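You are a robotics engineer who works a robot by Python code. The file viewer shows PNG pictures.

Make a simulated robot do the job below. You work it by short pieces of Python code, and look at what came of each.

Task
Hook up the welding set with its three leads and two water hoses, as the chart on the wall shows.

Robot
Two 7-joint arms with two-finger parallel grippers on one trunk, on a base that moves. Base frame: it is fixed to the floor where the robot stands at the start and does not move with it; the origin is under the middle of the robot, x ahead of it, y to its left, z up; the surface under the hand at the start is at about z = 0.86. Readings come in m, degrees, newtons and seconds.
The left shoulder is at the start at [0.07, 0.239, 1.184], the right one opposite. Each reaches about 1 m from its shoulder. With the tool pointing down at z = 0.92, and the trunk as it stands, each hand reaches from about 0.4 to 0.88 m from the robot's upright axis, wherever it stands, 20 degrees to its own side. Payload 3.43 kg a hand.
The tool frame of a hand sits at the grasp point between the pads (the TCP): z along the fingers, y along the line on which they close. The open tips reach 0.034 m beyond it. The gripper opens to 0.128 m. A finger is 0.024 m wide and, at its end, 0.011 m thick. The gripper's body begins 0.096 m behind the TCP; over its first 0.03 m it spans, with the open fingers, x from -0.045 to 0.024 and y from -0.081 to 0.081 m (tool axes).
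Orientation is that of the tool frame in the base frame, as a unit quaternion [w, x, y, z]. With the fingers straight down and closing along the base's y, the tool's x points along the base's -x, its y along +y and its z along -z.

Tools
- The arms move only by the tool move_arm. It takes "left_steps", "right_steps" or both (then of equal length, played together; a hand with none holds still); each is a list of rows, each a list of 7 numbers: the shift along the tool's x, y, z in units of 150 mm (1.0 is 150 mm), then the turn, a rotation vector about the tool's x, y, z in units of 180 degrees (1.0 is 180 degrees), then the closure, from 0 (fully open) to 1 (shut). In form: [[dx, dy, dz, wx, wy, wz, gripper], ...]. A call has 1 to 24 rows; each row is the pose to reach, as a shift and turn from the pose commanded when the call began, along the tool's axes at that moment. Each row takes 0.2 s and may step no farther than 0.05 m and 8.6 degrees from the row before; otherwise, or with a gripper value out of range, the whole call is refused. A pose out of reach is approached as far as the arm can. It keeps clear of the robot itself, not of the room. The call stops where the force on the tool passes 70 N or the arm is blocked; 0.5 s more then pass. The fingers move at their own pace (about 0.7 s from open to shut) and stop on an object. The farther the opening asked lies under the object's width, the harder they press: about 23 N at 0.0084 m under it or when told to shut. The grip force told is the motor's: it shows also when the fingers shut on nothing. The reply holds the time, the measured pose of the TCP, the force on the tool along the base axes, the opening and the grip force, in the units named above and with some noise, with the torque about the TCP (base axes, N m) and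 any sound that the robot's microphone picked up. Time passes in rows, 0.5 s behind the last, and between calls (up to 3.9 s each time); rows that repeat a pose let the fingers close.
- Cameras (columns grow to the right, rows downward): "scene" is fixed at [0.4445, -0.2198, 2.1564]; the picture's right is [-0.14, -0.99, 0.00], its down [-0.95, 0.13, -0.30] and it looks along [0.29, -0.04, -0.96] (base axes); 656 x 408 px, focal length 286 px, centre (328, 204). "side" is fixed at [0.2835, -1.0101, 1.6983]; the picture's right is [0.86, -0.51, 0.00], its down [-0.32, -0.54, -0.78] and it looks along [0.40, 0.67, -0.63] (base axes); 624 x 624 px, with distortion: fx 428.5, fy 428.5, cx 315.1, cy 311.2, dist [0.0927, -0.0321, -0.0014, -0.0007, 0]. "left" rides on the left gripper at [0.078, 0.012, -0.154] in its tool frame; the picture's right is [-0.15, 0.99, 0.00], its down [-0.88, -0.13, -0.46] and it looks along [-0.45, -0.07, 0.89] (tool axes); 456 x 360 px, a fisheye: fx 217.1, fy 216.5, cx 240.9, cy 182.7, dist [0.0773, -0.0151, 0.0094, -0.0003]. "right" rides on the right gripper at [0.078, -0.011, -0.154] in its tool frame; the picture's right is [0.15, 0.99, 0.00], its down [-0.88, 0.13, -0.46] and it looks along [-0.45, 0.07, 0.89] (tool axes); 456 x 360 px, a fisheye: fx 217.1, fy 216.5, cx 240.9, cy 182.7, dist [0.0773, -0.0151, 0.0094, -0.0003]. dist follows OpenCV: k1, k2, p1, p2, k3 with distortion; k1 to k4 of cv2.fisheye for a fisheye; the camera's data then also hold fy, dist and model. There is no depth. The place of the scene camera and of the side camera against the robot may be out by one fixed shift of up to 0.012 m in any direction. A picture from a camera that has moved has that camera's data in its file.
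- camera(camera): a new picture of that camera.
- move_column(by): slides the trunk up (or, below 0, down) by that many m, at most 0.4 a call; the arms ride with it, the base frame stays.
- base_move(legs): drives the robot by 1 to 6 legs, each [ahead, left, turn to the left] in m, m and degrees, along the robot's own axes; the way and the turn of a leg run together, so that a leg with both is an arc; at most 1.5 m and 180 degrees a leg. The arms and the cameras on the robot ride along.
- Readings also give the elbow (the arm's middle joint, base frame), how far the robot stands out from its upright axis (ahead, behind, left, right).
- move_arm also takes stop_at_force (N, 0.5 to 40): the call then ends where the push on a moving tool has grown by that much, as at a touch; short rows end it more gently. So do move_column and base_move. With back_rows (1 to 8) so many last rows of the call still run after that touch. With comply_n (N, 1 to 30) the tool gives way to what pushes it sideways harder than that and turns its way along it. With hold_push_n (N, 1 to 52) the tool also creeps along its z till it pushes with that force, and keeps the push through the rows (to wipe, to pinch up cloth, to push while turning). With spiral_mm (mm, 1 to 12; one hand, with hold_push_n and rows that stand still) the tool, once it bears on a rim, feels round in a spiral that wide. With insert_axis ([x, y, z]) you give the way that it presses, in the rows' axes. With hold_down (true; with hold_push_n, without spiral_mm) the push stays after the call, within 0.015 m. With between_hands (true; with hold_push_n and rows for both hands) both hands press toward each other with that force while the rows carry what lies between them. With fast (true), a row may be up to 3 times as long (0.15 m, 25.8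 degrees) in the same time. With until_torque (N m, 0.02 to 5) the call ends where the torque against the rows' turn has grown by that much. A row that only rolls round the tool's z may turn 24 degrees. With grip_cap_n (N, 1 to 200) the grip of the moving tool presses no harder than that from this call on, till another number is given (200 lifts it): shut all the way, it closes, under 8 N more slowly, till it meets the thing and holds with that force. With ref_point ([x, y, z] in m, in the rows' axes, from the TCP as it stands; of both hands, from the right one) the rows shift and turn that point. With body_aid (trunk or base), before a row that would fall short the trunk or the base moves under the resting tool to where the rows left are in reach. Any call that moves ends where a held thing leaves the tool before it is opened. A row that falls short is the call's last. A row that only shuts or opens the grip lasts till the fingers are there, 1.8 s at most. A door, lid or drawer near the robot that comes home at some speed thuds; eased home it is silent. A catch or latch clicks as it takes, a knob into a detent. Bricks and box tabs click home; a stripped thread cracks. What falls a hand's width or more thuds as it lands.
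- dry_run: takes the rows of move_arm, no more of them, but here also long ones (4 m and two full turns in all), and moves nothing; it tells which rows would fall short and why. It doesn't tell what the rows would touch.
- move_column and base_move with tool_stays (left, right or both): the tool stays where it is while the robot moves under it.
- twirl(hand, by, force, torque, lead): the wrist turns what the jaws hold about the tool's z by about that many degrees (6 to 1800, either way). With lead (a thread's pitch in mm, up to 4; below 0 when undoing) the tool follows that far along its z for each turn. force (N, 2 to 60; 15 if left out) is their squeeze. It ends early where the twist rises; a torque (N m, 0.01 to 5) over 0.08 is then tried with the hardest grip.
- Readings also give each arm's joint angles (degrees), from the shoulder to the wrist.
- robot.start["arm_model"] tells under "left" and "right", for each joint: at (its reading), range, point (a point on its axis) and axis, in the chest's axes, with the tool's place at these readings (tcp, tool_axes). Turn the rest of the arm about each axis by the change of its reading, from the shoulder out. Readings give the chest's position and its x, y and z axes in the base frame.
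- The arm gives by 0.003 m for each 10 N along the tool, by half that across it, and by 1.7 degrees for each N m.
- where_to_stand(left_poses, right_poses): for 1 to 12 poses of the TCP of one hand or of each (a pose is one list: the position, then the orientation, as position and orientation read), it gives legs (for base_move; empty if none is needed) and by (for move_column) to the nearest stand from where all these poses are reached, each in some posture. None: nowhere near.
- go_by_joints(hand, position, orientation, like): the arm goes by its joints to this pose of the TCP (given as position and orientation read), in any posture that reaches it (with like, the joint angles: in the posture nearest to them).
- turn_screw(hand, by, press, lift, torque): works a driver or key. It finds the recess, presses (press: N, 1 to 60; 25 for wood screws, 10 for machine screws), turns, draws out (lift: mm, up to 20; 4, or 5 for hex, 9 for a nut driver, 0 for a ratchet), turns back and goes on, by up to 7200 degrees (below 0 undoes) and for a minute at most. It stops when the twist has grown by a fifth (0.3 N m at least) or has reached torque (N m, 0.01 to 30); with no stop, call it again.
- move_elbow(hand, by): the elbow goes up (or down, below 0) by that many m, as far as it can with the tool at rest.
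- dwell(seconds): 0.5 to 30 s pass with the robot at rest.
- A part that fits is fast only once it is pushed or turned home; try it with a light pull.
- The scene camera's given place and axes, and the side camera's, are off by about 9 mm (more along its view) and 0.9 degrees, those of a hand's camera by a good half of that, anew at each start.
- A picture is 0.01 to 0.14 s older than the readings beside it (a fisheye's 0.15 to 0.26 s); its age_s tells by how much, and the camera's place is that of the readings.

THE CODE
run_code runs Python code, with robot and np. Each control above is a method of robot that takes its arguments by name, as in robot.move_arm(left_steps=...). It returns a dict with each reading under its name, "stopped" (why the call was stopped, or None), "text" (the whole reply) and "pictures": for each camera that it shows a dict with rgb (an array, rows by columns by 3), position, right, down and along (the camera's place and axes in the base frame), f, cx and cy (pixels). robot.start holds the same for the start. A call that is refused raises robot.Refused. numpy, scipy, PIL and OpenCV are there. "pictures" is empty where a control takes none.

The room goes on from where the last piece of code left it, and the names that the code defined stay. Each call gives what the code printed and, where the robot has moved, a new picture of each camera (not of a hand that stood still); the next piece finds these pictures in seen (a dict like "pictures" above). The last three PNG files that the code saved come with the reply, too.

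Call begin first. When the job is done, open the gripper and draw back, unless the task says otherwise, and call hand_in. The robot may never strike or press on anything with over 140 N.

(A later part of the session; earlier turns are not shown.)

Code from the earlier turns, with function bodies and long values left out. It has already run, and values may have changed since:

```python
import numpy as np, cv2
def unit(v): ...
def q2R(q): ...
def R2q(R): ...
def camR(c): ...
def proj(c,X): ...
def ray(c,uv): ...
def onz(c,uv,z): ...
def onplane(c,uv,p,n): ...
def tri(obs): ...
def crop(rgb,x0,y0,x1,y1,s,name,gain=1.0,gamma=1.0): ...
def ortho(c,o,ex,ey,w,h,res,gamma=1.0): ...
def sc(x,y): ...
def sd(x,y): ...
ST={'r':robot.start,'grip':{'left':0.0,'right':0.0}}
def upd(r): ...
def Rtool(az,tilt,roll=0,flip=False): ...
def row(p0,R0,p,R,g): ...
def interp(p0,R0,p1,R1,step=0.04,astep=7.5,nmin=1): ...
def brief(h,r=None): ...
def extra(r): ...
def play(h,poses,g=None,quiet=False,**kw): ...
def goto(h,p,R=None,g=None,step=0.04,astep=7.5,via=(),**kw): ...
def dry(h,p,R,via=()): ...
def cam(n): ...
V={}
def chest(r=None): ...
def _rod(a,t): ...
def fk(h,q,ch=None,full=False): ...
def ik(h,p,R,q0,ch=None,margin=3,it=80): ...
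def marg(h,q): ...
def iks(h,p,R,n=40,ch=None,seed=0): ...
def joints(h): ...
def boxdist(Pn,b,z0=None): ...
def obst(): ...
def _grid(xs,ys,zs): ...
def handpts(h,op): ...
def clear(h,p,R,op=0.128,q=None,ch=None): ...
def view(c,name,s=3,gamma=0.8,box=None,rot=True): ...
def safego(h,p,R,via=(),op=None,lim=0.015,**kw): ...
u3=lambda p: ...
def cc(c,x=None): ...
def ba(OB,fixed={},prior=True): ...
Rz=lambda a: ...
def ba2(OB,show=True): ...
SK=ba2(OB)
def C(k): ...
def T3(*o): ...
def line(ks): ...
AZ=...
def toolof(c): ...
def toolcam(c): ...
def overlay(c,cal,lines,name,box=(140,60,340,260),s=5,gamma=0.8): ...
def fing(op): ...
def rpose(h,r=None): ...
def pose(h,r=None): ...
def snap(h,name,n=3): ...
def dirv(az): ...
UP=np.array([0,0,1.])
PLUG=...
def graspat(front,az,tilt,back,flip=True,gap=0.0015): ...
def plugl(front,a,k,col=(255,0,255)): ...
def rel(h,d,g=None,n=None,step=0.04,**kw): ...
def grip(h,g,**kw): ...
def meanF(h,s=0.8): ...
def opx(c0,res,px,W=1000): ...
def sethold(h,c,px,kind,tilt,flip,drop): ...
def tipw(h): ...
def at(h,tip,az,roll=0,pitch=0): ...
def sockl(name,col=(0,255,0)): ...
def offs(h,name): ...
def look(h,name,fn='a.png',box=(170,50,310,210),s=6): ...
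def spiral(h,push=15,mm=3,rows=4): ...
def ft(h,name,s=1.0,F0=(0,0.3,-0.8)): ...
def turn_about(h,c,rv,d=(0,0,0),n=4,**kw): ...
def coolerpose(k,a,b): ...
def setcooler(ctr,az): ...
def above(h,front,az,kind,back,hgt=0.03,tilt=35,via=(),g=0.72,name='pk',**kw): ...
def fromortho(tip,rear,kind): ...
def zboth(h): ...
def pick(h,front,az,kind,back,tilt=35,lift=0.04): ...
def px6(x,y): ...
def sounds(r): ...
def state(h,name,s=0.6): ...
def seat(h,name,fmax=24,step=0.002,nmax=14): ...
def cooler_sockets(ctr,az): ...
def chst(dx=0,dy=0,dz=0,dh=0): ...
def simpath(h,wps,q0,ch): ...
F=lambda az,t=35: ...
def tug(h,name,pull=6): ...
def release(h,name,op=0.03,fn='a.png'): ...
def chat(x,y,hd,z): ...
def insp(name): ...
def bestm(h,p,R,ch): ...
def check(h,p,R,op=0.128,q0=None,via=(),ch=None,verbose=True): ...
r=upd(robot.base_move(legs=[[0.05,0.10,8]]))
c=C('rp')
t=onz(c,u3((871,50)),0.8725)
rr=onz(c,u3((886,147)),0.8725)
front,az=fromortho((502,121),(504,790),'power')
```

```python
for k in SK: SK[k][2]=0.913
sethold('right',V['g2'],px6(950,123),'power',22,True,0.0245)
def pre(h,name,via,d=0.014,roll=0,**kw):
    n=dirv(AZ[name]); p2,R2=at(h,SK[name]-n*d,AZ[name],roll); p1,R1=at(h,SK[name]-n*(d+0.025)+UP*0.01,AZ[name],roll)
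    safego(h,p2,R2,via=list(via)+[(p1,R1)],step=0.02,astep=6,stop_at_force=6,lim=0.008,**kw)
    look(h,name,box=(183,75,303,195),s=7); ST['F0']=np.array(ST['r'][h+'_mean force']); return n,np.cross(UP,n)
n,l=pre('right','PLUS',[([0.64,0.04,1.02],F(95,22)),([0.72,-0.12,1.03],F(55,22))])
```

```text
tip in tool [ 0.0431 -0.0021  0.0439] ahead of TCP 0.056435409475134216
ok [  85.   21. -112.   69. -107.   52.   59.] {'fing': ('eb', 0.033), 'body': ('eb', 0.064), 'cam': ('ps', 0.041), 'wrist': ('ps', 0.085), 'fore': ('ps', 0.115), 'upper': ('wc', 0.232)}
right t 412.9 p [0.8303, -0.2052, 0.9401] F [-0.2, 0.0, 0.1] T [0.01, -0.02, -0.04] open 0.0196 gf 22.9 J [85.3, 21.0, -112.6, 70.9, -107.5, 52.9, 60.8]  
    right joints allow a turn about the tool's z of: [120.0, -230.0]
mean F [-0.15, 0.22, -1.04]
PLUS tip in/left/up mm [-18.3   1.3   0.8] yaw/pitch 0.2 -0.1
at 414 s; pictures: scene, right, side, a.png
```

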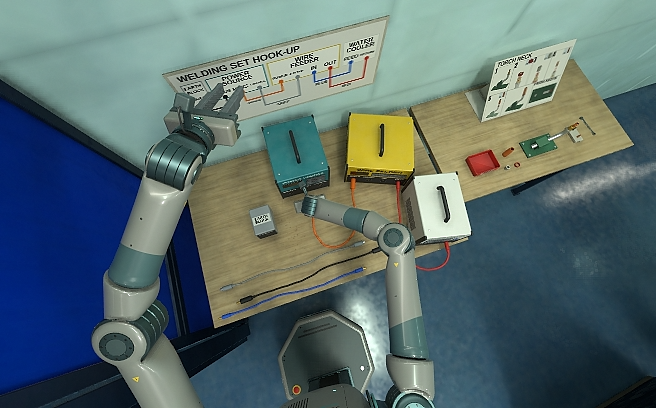

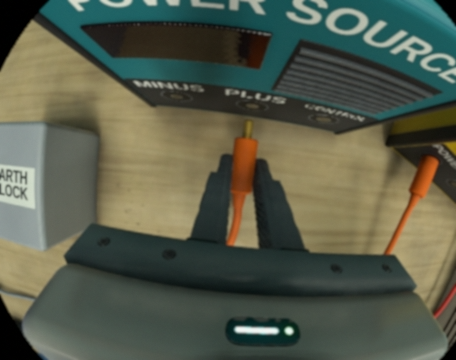

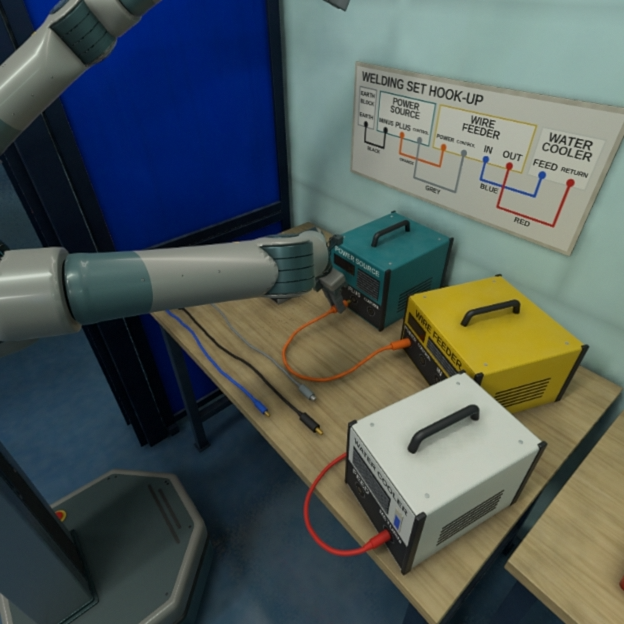

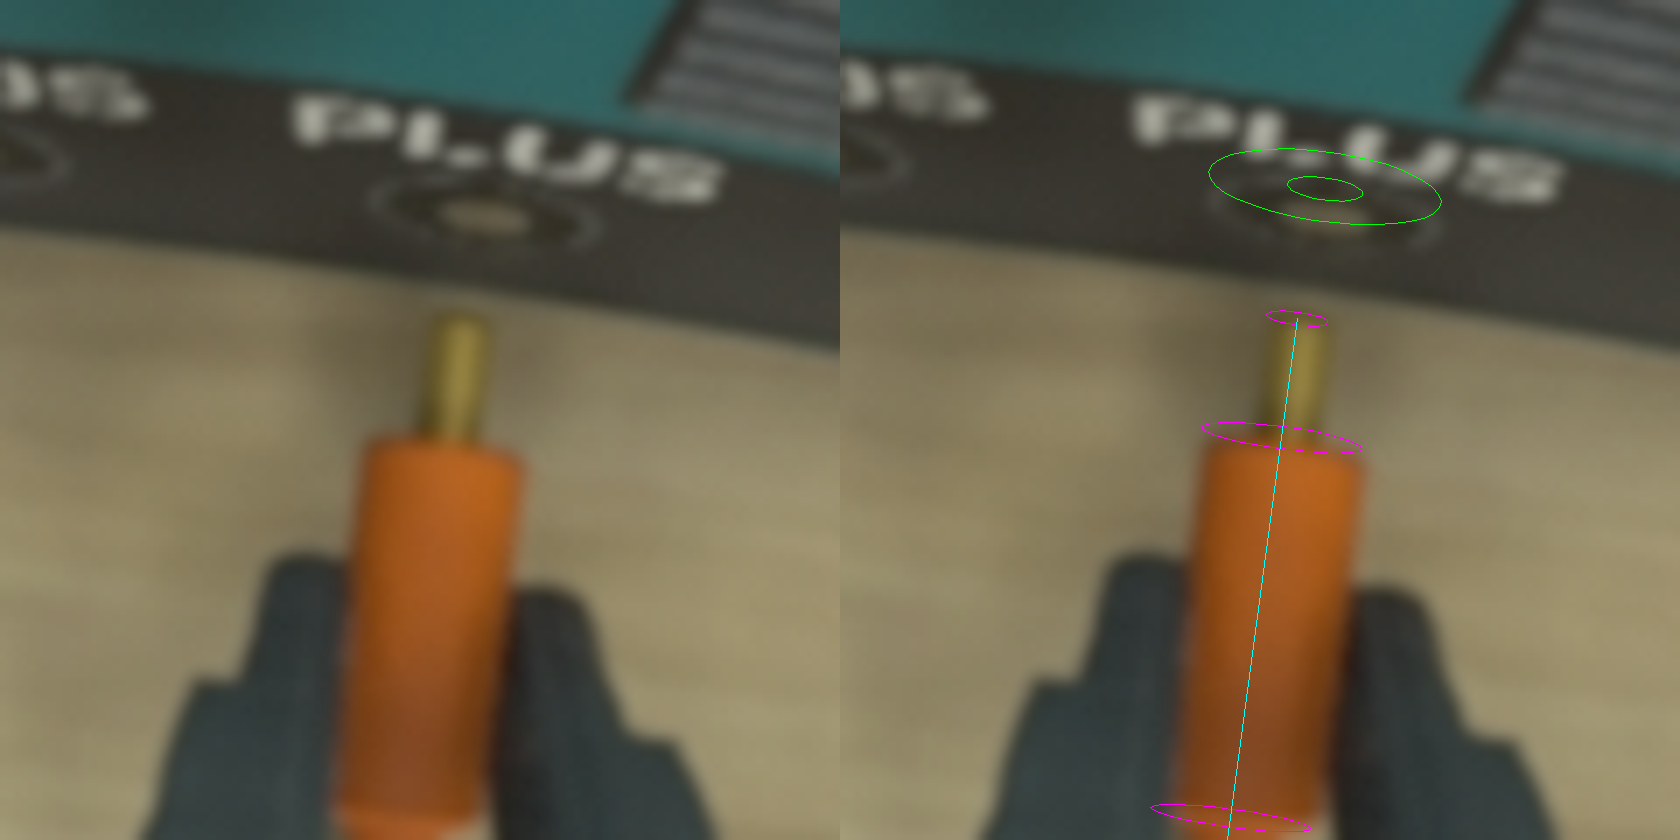

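```python
def enter(h,name,dl,du,fwd,reach=0.014):
    n=dirv(AZ[name]); l=np.cross(UP,n)
    rel(h,l*dl+UP*du+n*fwd,quiet=True,n=3); look(h,name,fn='b.png',box=(183,75,303,195),s=7)
    r=rel(h,n*reach,n=int(reach*1000),stop_at_force=5,quiet=True); sounds(r); look(h,name,box=(183,75,303,195),s=7)
enter('right','PLUS',-0.0013,-0.0004,0.008,0.016)
```

```text
mean F [0.09, 0.18, -0.82]
PLUS tip in/left/up mm [-7.5 -1.8 -1.6] yaw/pitch 0.2 -0.1
right t 418.0 p [0.8467, -0.2033, 0.9396] F [-1.5, -1.0, -0.9] T [0.04, -0.03, -0.08] open 0.0196 gf 23.1 J [84.4, 19.4, -111.6, 66.0, -105.5, 52.5, 56.8] STOP stopped in row 11 (right hand): the force on the tool changed by as much as was asked; the commanded pose now lies on the row's line, as far along as the tool got
    right joints allow a turn about the tool's z of: [120.0, -230.0] | stopped in row 11 (right hand): the force on the tool changed by as much as was asked; the commanded pose now lies on the row's line, as far along as the tool got
  >> ["stopped in row 11 (right hand): the force on the tool changed by as much as was asked; the commanded pose now lies on the row's line, as far along as the tool got"]
mean F [-1.79, -0.31, 0.53]
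PLUS tip in/left/up mm [-2.   0.1  0.7] yaw/pitch 0.1 -0.1
at 419 s; pictures: scene, right, side, b.png, a.png
```

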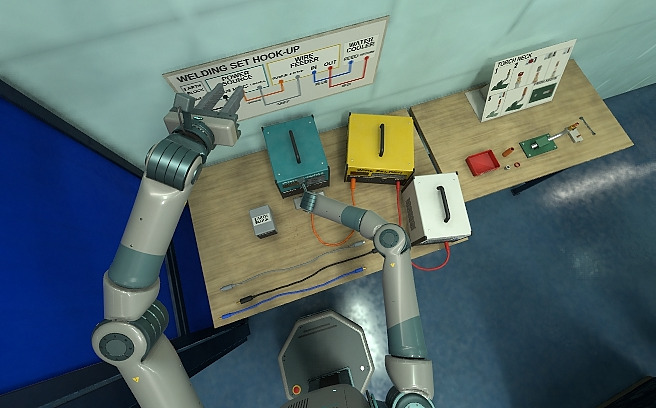

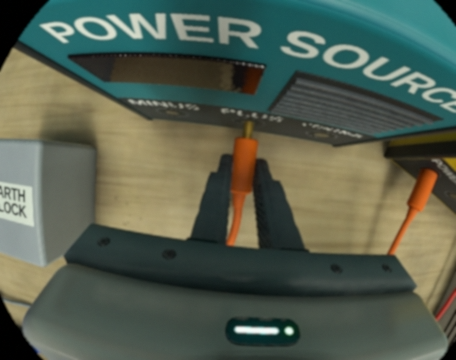

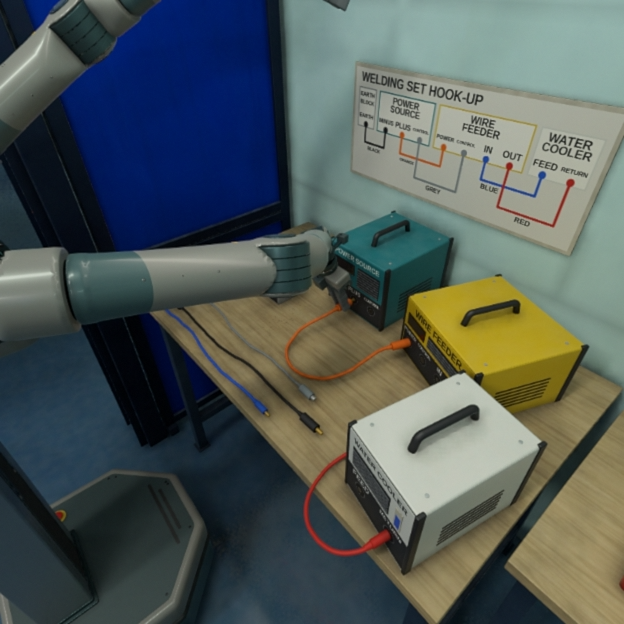

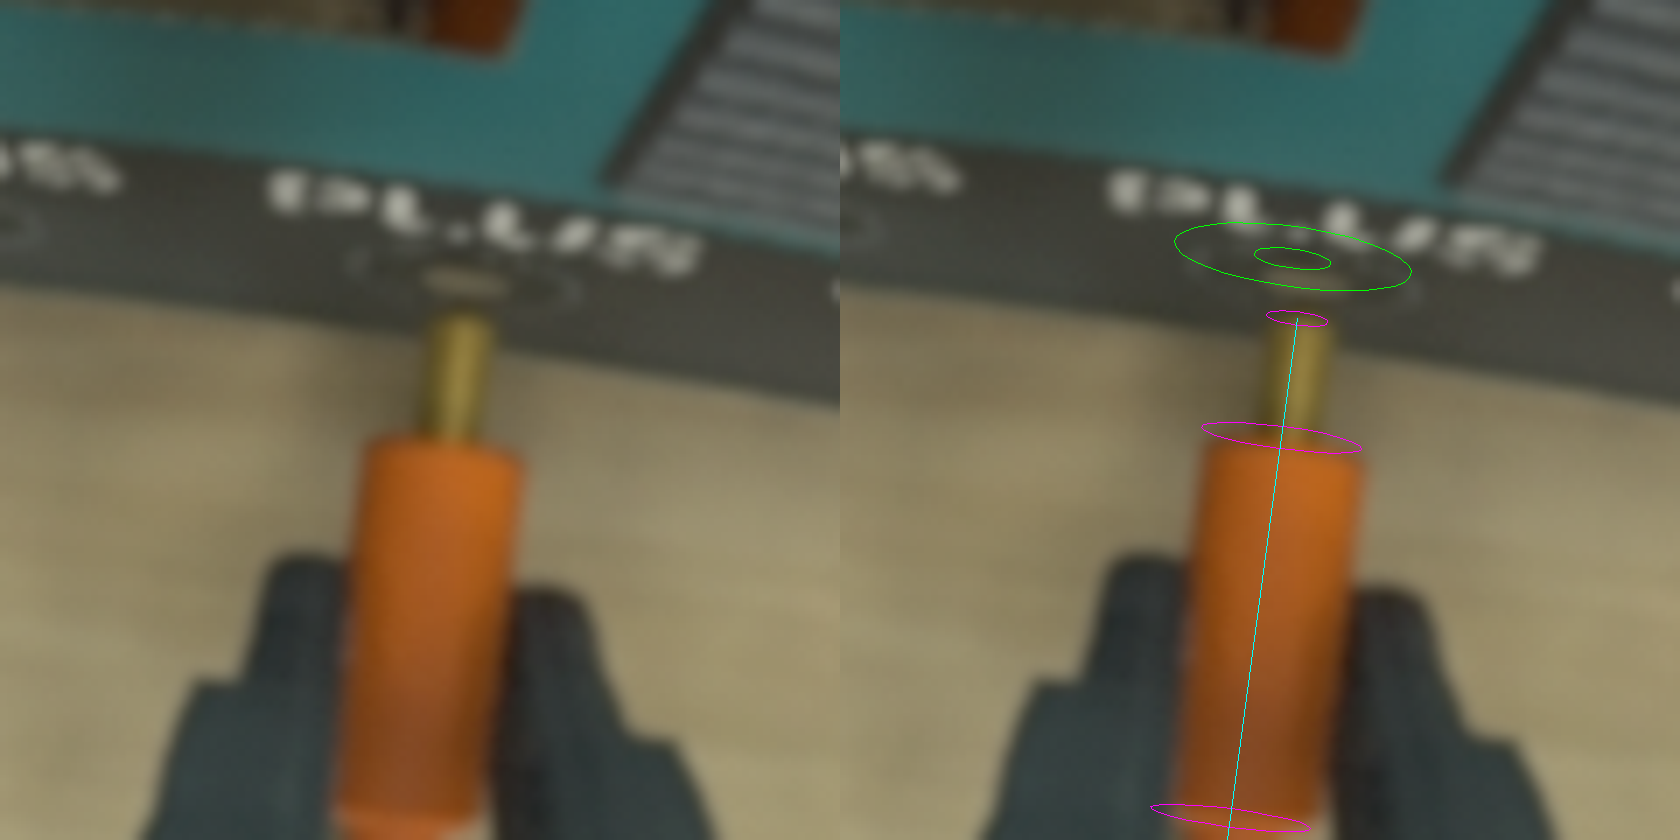

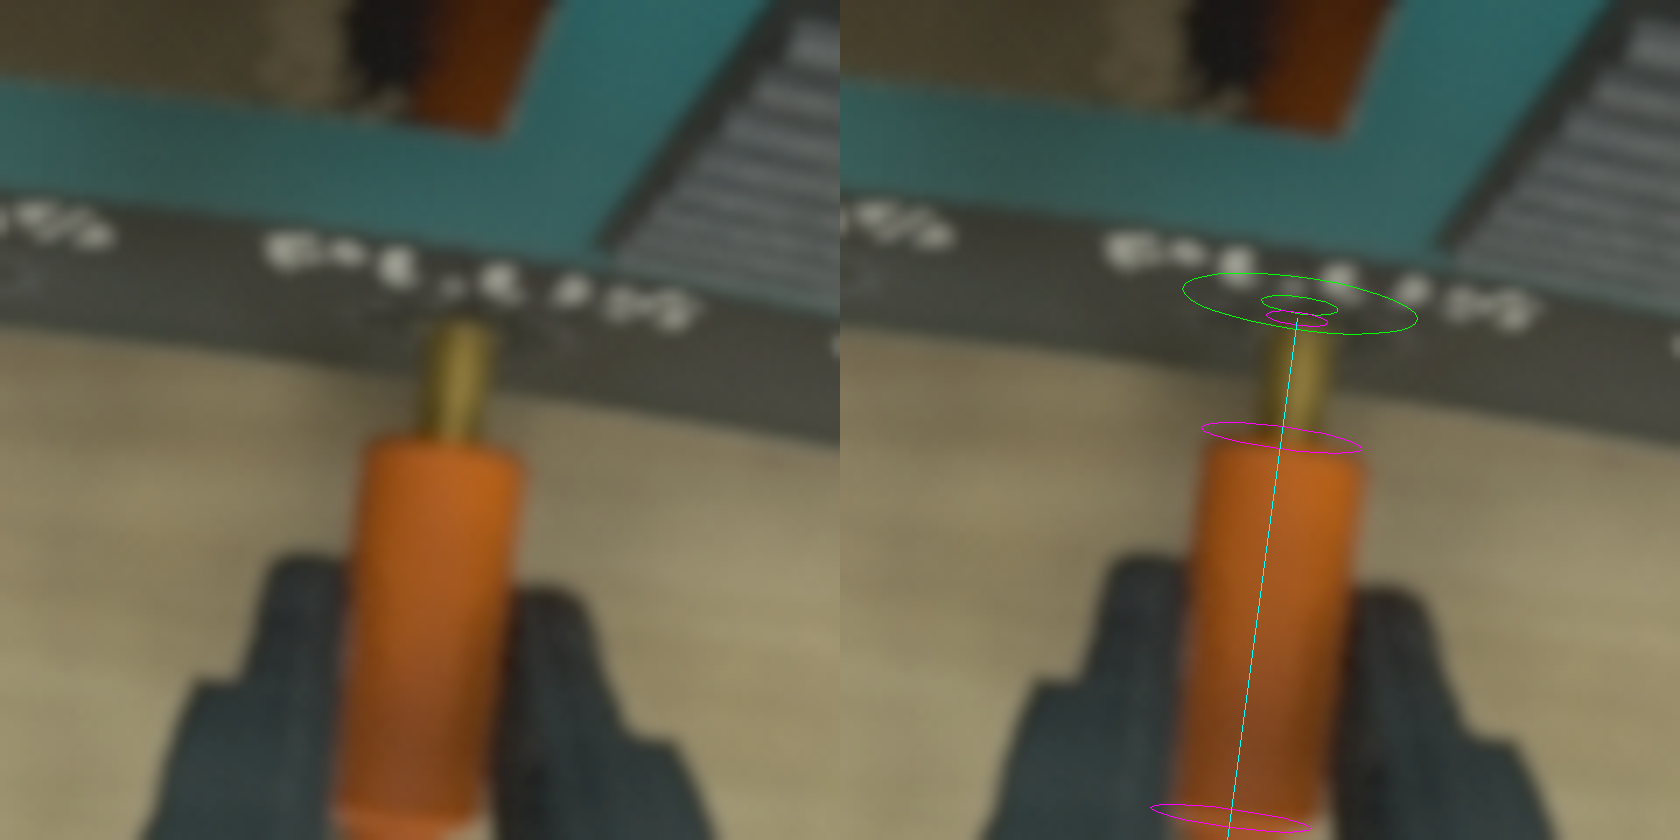

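```python
SK['PLUS']=SK['PLUS']-n*0.0025
rel('right',UP*0.0008,quiet=True)
F_,o=seat('right','PLUS',fmax=7.5,step=0.0015,nmax=8)
```

```text
F [-1.2  1.1  0.2] M [0.04 0.02 0.03] tip [1.1 1.2 1. ] yaw/pitch [ 0.4 -0.3] op 0.0196
F [-3.4  1.7  0.2] M [ 0.04  0.02 -0.05] tip [1.3 1.6 0.9] yaw/pitch [ 0.3 -0.4] op 0.0196
F [-1.6  0.4  1.2] M [ 0.03  0.03 -0.04] tip [4.4 2.4 1.5] yaw/pitch [ 0.2 -0.1] op 0.0196
F [-3.  -0.7  0.4] M [-0.02  0.02 -0.04] tip [4.6 0.8 0.7] yaw/pitch [ 0.1 -0.2] op 0.0196
F [-3.8 -0.9  0.8] M [ 0.03 -0.01 -0.04] tip [6.4 2.1 1. ] yaw/pitch [ 0.1 -0.3] op 0.0196
F [-5.5  0.1  0.2] M [-0.02  0.   -0.03] tip [6.  2.4 0.3] yaw/pitch [ 0.3 -0.1] op 0.0196
F [-6.   0.8  0.4] M [ 0.02 -0.05 -0.04] tip [9.  1.5 1. ] yaw/pitch [ 0.4 -0. ] op 0.0196
F [-4.3  0.9 -0.7] M [ 0.01  0.04 -0.05] tip [8.7 1.3 1. ] yaw/pitch [ 0.3 -0.3] op 0.0196
F [-4.3  1.7 -0.1] M [ 0.02 -0.01 -0.06] tip [10.4  0.8  1.1] yaw/pitch [ 0.4 -0.1] op 0.0196
at 430 s; pictures: scene, right, side
```

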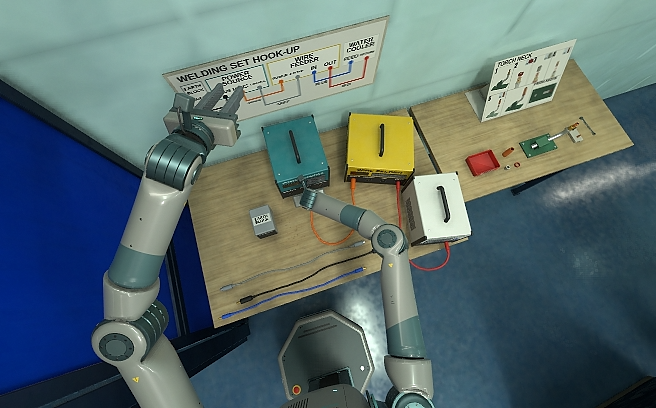

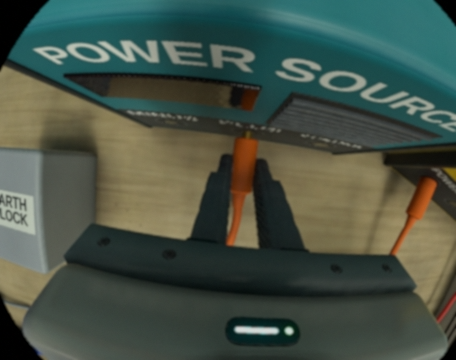

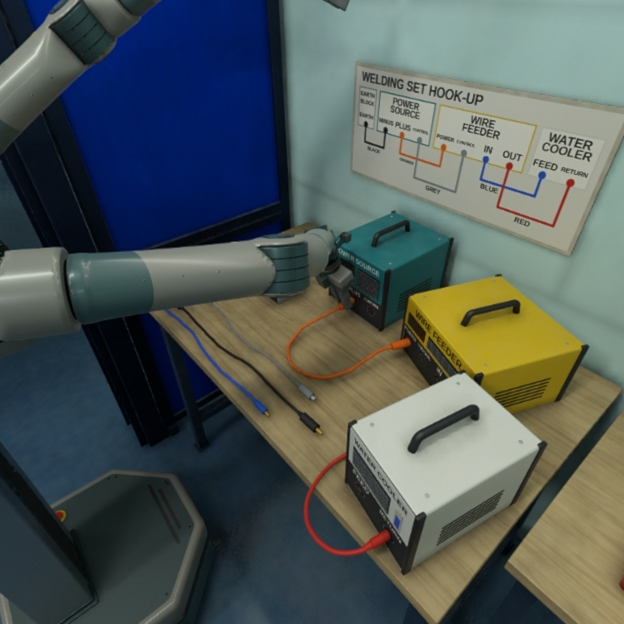

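```python
seat('right','PLUS',fmax=23,nmax=12); look('right','PLUS',box=(183,75,303,195),s=7);
```

```text
F [-4.4  2.2  0.1] M [-0.02  0.06  0.  ] tip [10.4  0.8  1.1] yaw/pitch [ 0.4 -0.1] op 0.0196
F [-7.3  0.4  0.7] M [-0.01  0.03 -0.03] tip [11.8  1.1  1.3] yaw/pitch [ 0.3 -0.3] op 0.0196
F [-9.7  0.4 -0.7] M [ 0.07  0.04 -0.03] tip [11.6  1.7  0.8] yaw/pitch [ 0.1 -0.6] op 0.0196
F [-13.4  -0.6  -0.1] M [ 0.02  0.03 -0.06] tip [13.1  1.   0.4] yaw/pitch [ 0.  -0.8] op 0.0196
F [-18.3  -0.7   1.9] M [-0.01 -0.   -0.11] tip [14.1  1.2  1.6] yaw/pitch [ 0.2 -0.9] op 0.0196
  >> ['heard: snap']
F [-13.4  -0.4   0.6] M [-0.    0.03 -0.04] tip [17.5  1.8  0.9] yaw/pitch [ 0.1 -0.7] op 0.0196
F [-18.8  -1.3   0.2] M [ 0.04 -0.15 -0.07] tip [17.6  2.   0.6] yaw/pitch [ 0.1 -0.9] op 0.0196
F [-24.2  -0.8   0.8] M [-0.   -0.16 -0.02] tip [17.8  1.8  0.9] yaw/pitch [ 0.2 -1. ] op 0.0196
mean F [-23.83, -3.34, -0.73]
PLUS tip in/left/up mm [17.3  0.6  0.1] yaw/pitch 0.3 -1.1
at 440 s; pictures: scene, right, side, a.png
```

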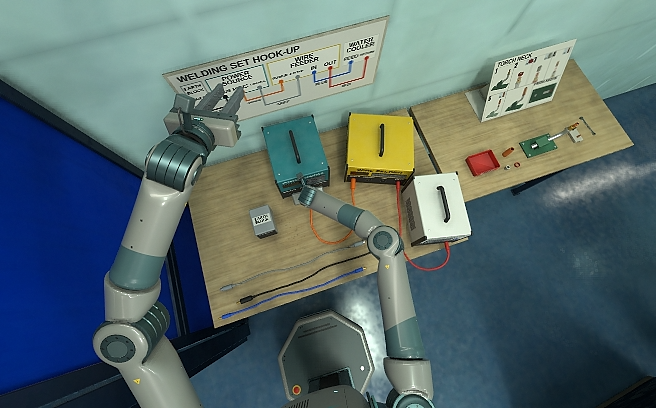

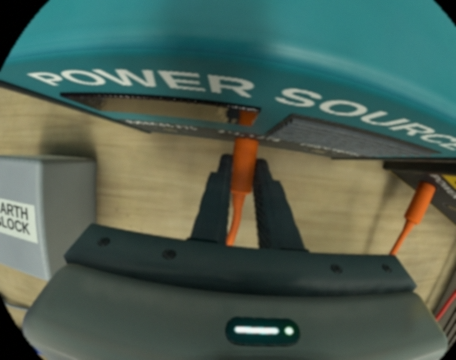

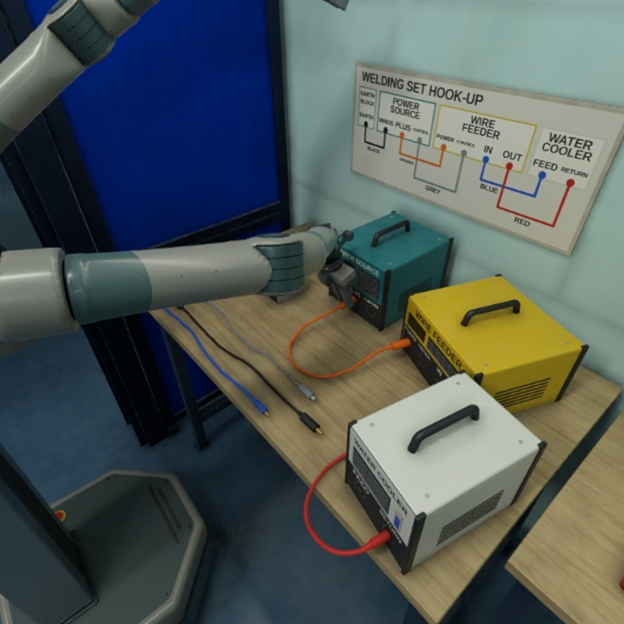

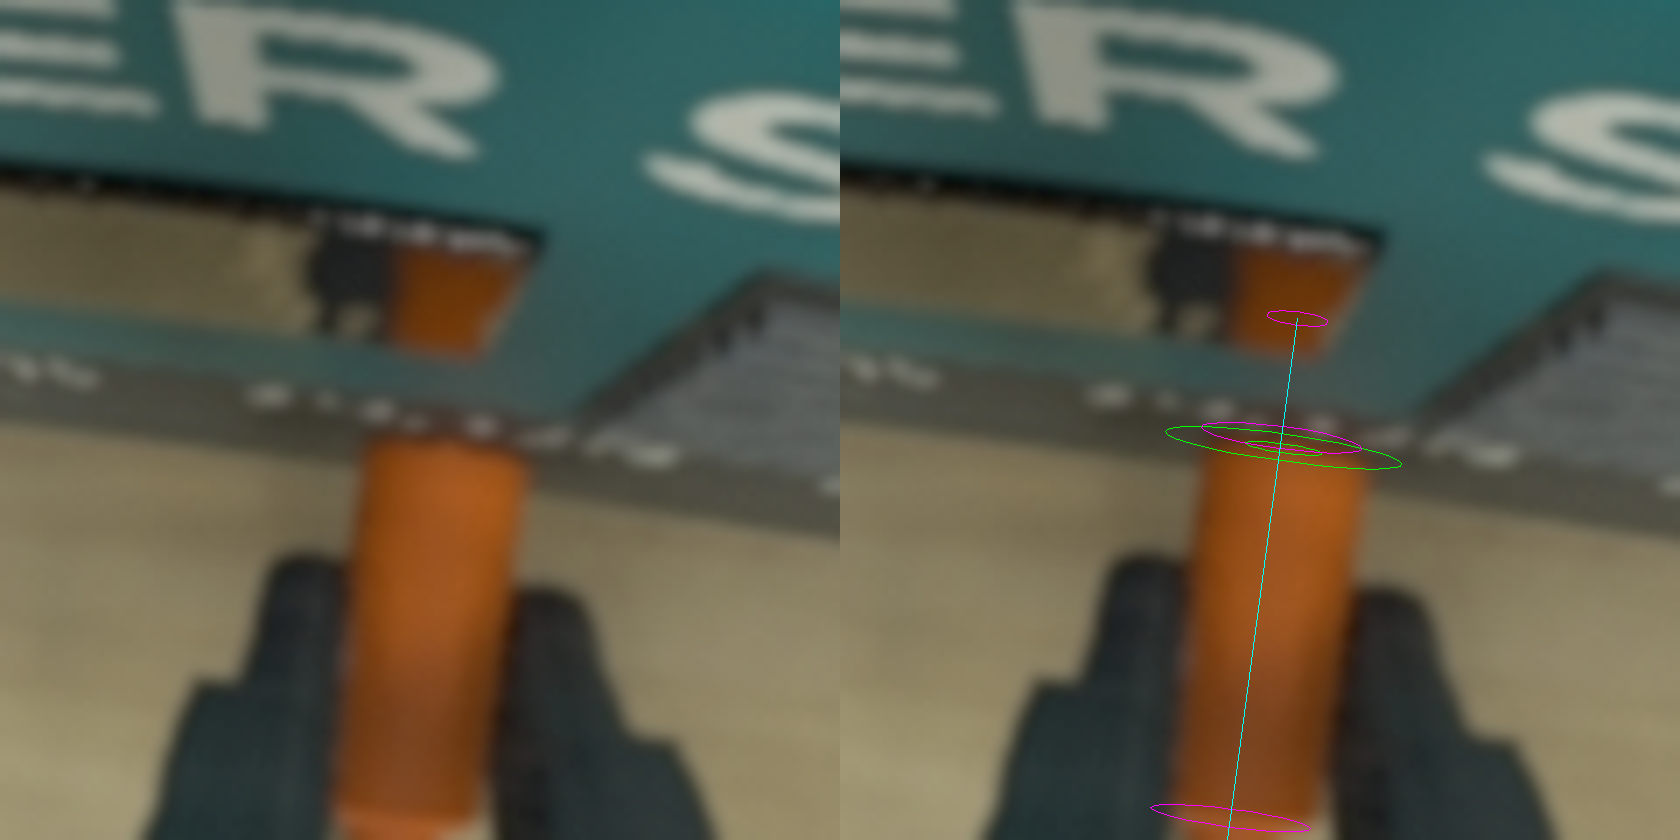

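```python
tug('right','PLUS'); release('right','PLUS',op=0.034,fn='b.png')
front=np.array([0.509,0.212,0.8715])
above('right',front,100,'ctl',0.022,via=[([0.74,-0.14,1.06],F(45,28)),([0.56,0.08,1.04],F(95,33))],g=0.72);
```

```text
F [-24.3  -0.7   0.8] M [-0.01 -0.19 -0.06] tip [17.8  1.7  0.9] yaw/pitch [ 0.3 -1.1] op 0.0196
F [ 2.   0.8 -2.9] M [0.01 0.16 0.01] tip [18.   2.   0.5] yaw/pitch [ 0.3 -0.2] op 0.0196
F [ 6.5  2.1 -2.7] M [-0.03  0.12 -0.04] tip [17.4  1.9  0.9] yaw/pitch [0.4 0.2] op 0.0196
F [ 7.2  1.7 -2.9] M [0.02 0.14 0.01] tip [17.3  1.9  0.9] yaw/pitch [0.4 0.3] op 0.0196
F [-11.8   1.1   0.3] M [ 0.01  0.01 -0.06] tip [17.3  2.1  1.7] yaw/pitch [ 0.1 -0.6] op 0.0196
F [-1.8  0.8 -1.2] M [-0.02  0.15 -0.02] tip [17.8  1.2  1.6] yaw/pitch [ 0.2 -0.2] op 0.0196
right t 450.2 p [0.8412, -0.2043, 0.9935] F [1.0, 0.0, -0.1] T [0.02, -0.04, 0.04] open 0.0343 gf 0.1 J [88.7, 22.0, -109.7, 71.8, -104.3, 57.0, 57.8]  
    right joints allow a turn about the tool's z of: [120.0, -230.0]
ok [  76.   -3. -108.   78.  -94.   36.  -10.] {'fing': ('table', 0.029), 'body': ('ps', 0.082), 'cam': ('ps', 0.097), 'wrist': ('ps', 0.115), 'fore': ('ps', 0.155), 'upper': ('wc', 0.251)}
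right t 454.9 p [0.5199, 0.1751, 0.9261] F [-0.4, -0.2, -0.6] T [-0.01, -0.05, 0.01] open 0.0357 gf 0.0 J [76.1, -4.0, -107.9, 77.4, -95.0, 36.1, -9.8]  
    right joints allow a turn about the tool's z of: [190.0, -160.0]
at 456 s; pictures: scene, right, side, b.png, a.png
```

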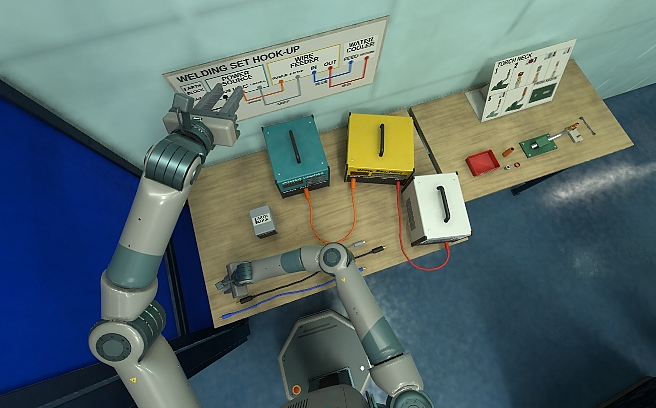

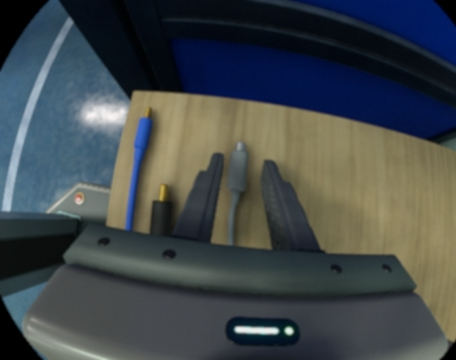

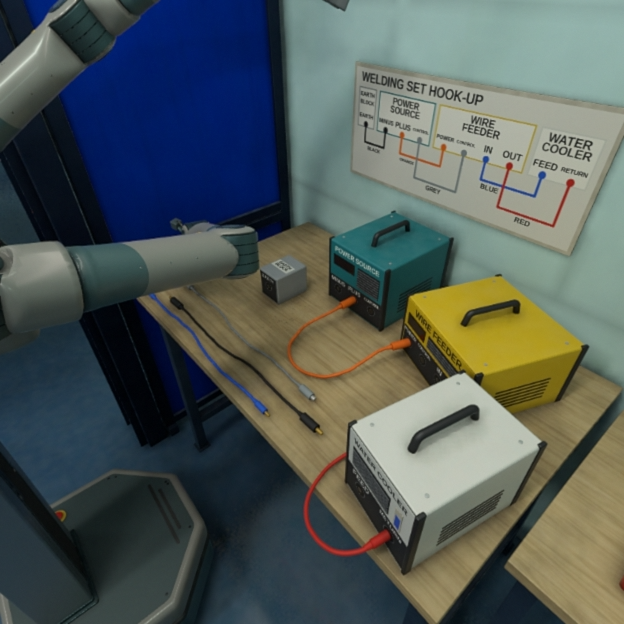

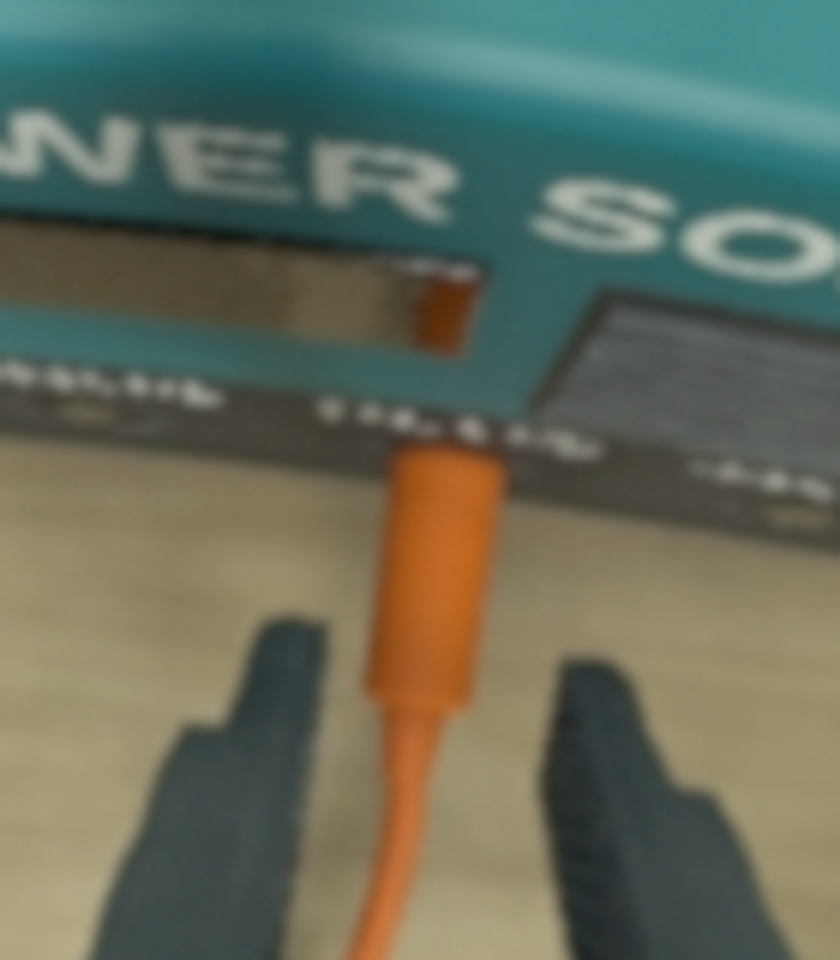

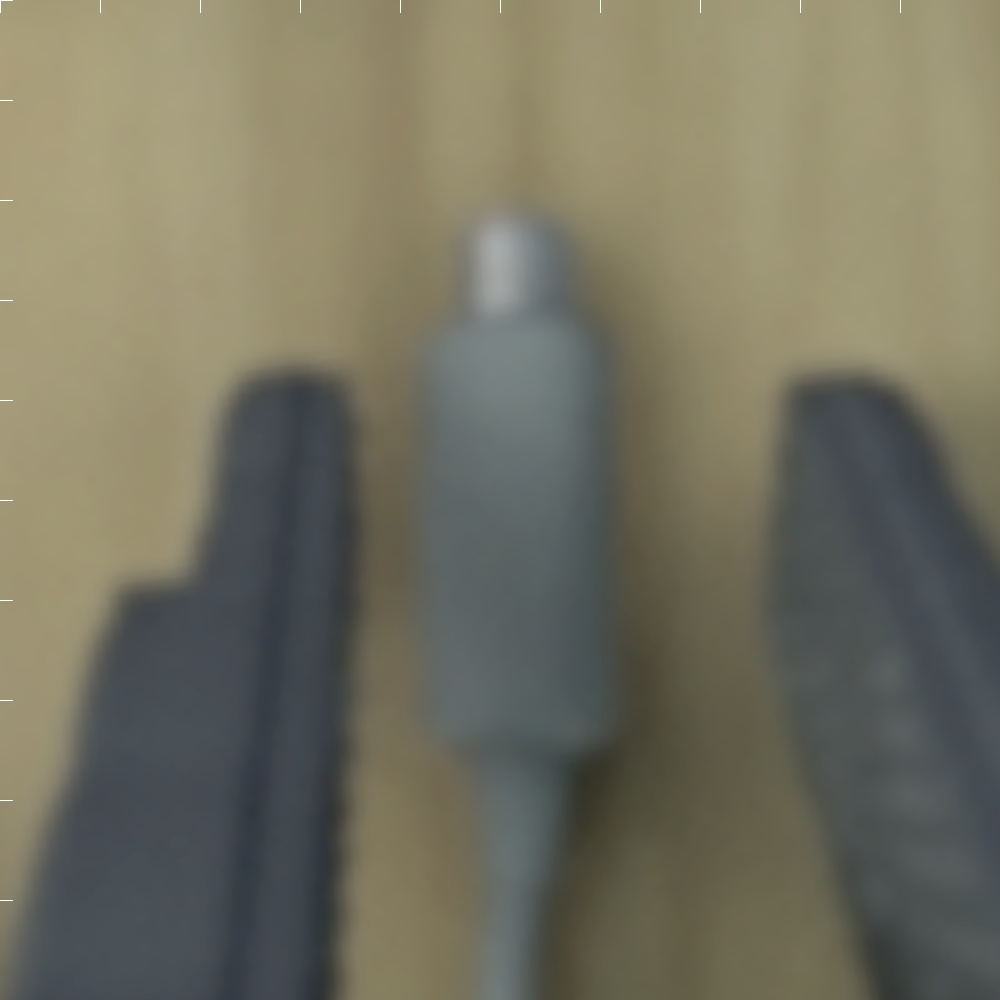

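```python
PLUG['ctl']=dict(L=0.0415,r=0.0095,pl=0.012,pr=0.0055)
front,az=fromortho((516,214),(520,750),'ctl')
pick('right',front,az,'ctl',0.020)
```

```text
len 0.0536 az 100.4 front [0.5104 0.2138 0.8715]
touch z-pg -0.0022 [0.08 0.06 0.36]
opening 0.0173 F [0.42, -0.06, 0.43] z 0.8957 0.8964 planned 0.8965
F [ 0.17  0.08 -0.39]
drop 0.024475648237634658
at 464 s; pictures: scene, right, side, a.png
```

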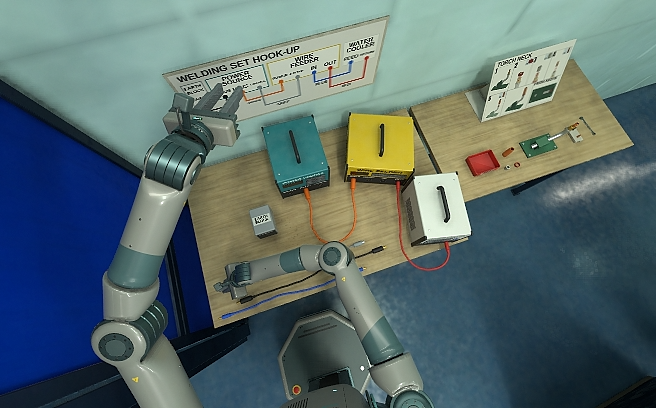

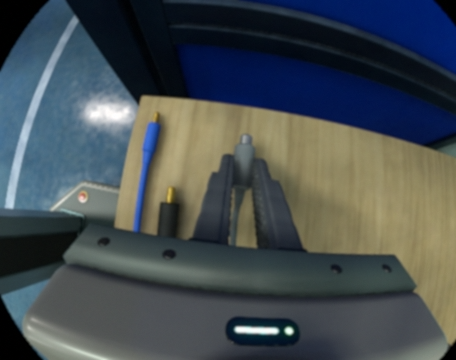

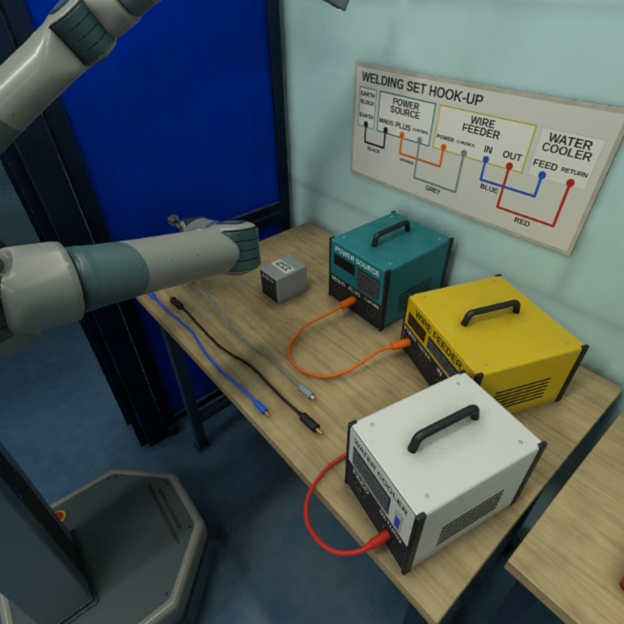

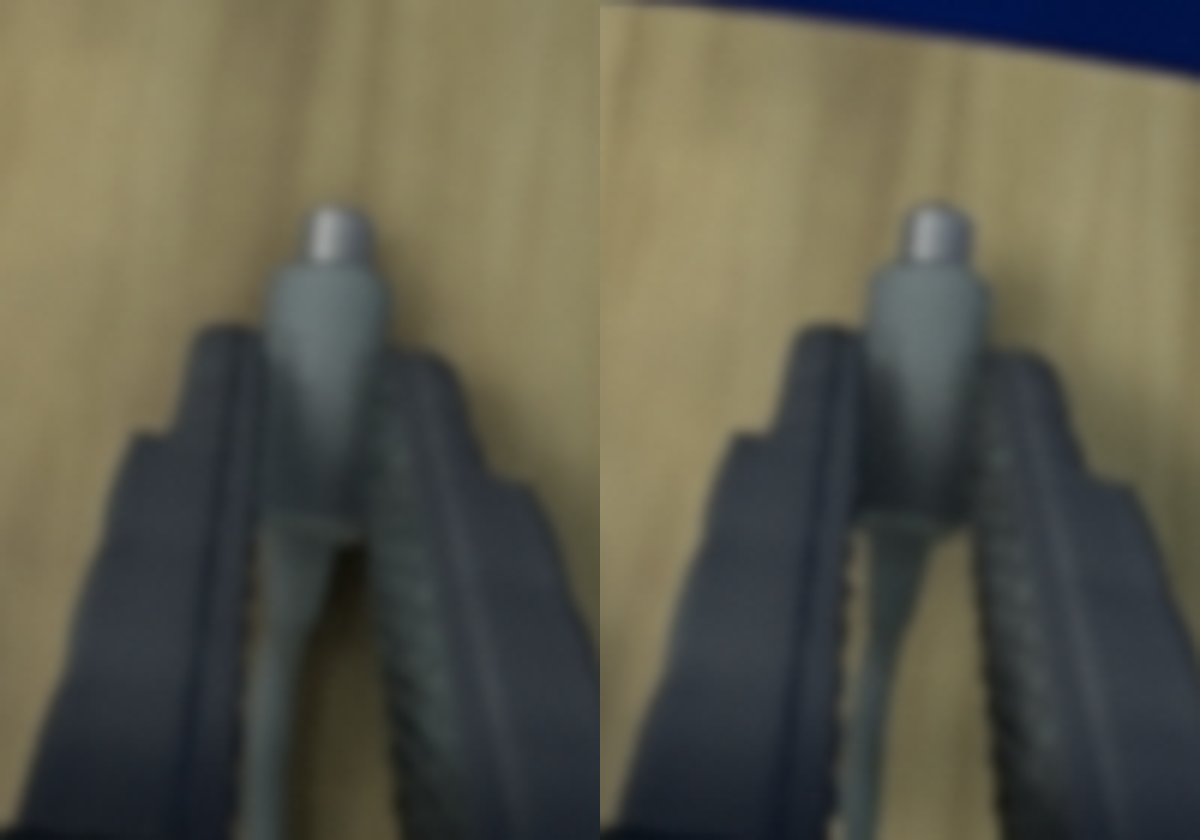

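```python
sethold('right',V['g2'],px6(941,210),'ctl',35,True,0.0247)
SK['pC']=SK['pC']+dirv(8)*-0.001+np.cross(UP,dirv(8))*0.0008+UP*0.0007
n,l=pre('right','pC',[([0.54,0.12,1.04],F(98,33)),([0.68,-0.12,1.12],F(60,33)),([0.76,-0.27,1.05],F(20,35))])
```

```text
tip in tool [ 0.028  -0.001   0.0498] ahead of TCP 0.05146343018788535
ok [  80.   32. -108.   80. -131.   48.   71.] {'fing': ('ps', 0.033), 'body': ('ps', 0.099), 'cam': ('ps', 0.073), 'wrist': ('ps', 0.115), 'fore': ('ps', 0.147), 'upper': ('wc', 0.176)}
   right joints allow a turn about the tool's z of: [140.0, -240.0]
right t 495.7 p [0.8472, -0.2733, 0.936] F [0.3, 0.8, 1.5] T [0.01, 0.0, 0.0] open 0.0173 gf 22.8 J [80.4, 32.1, -107.8, 81.1, -132.1, 48.3, 72.1]  
    right joints allow a turn about the tool's z of: [150.0, -270.0]
mean F [0.45, 0.0, -0.41]
pC tip in/left/up mm [-15.7   2.   -1.2] yaw/pitch 0.1 0.4
at 496 s; pictures: scene, right, side, a.png
```

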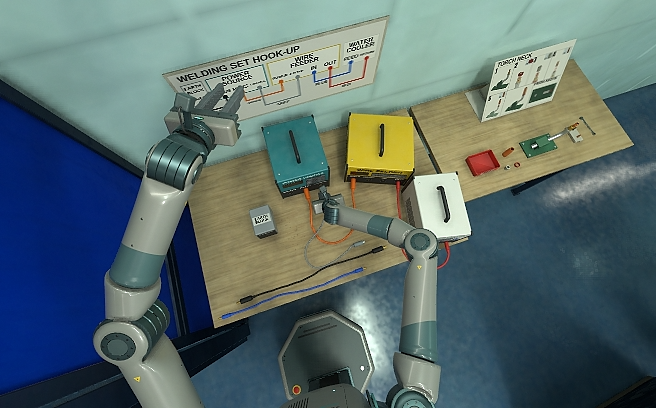

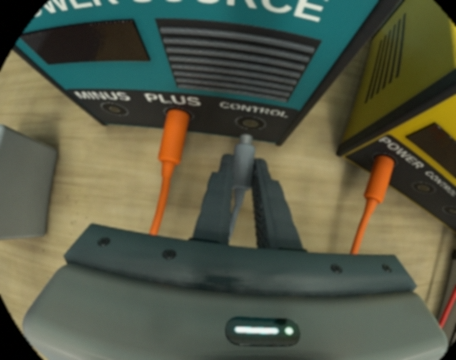

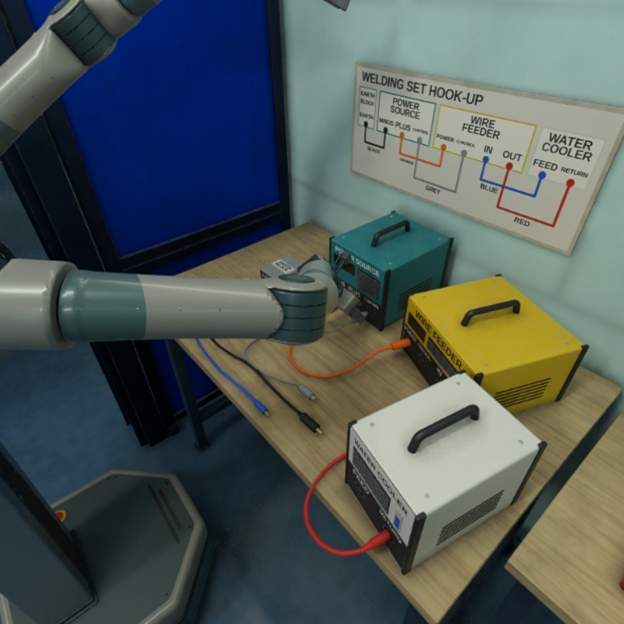

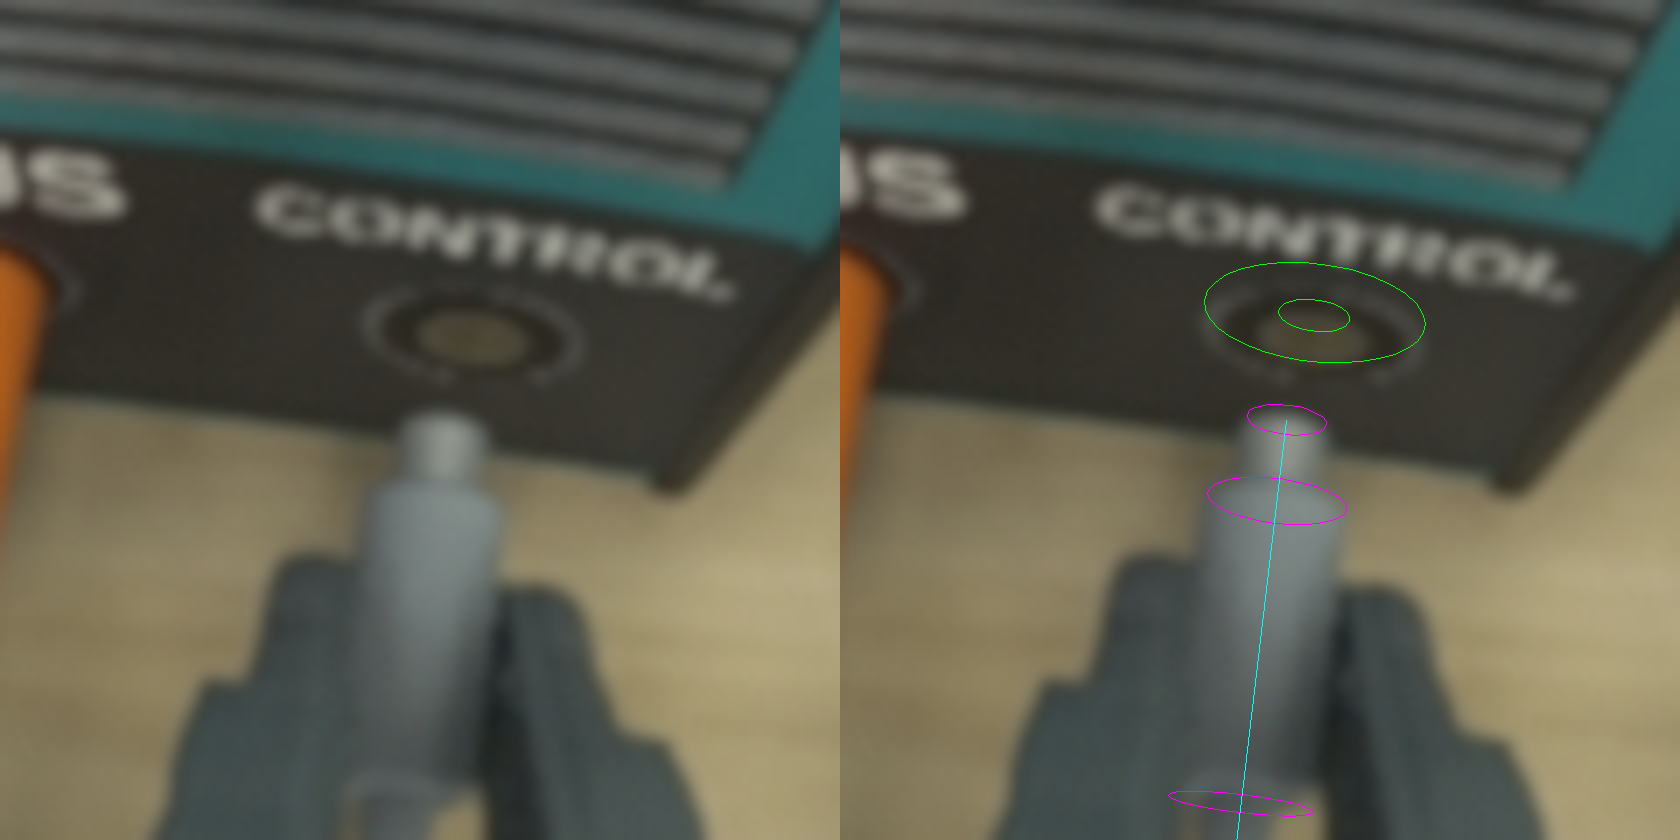

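```python
enter('right','pC',-0.0023,0.0014,0.007,0.014)
```

```text
mean F [0.15, 0.09, -0.36]
pC tip in/left/up mm [-7.3 -2.3 -1.7] yaw/pitch 0.2 0.2
right t 500.9 p [0.8653, -0.2743, 0.9395] F [0.3, 1.9, 0.0] T [0.02, -0.04, 0.02] open 0.0173 gf 22.9 J [80.3, 30.8, -107.2, 77.0, -129.7, 46.8, 68.7] STOP stopped in row 12 (right hand): the force on the tool changed by as much as was asked; the commanded pose now lies on the row's line, as far along as the tool got
    right joints allow a turn about the tool's z of: [150.0, -260.0] | stopped in row 12 (right hand): the force on the tool changed by as much as was asked; the commanded pose now lies on the row's line, as far along as the tool got
  >> ["stopped in row 12 (right hand): the force on the tool changed by as much as was asked; the commanded pose now lies on the row's line, as far along as the tool got"]
mean F [1.37, 1.11, 0.49]
pC tip in/left/up mm [ 2.7 -1.9 -0. ] yaw/pitch 0.3 0.5
at 501 s; pictures: scene, right, side, b.png, a.png
```

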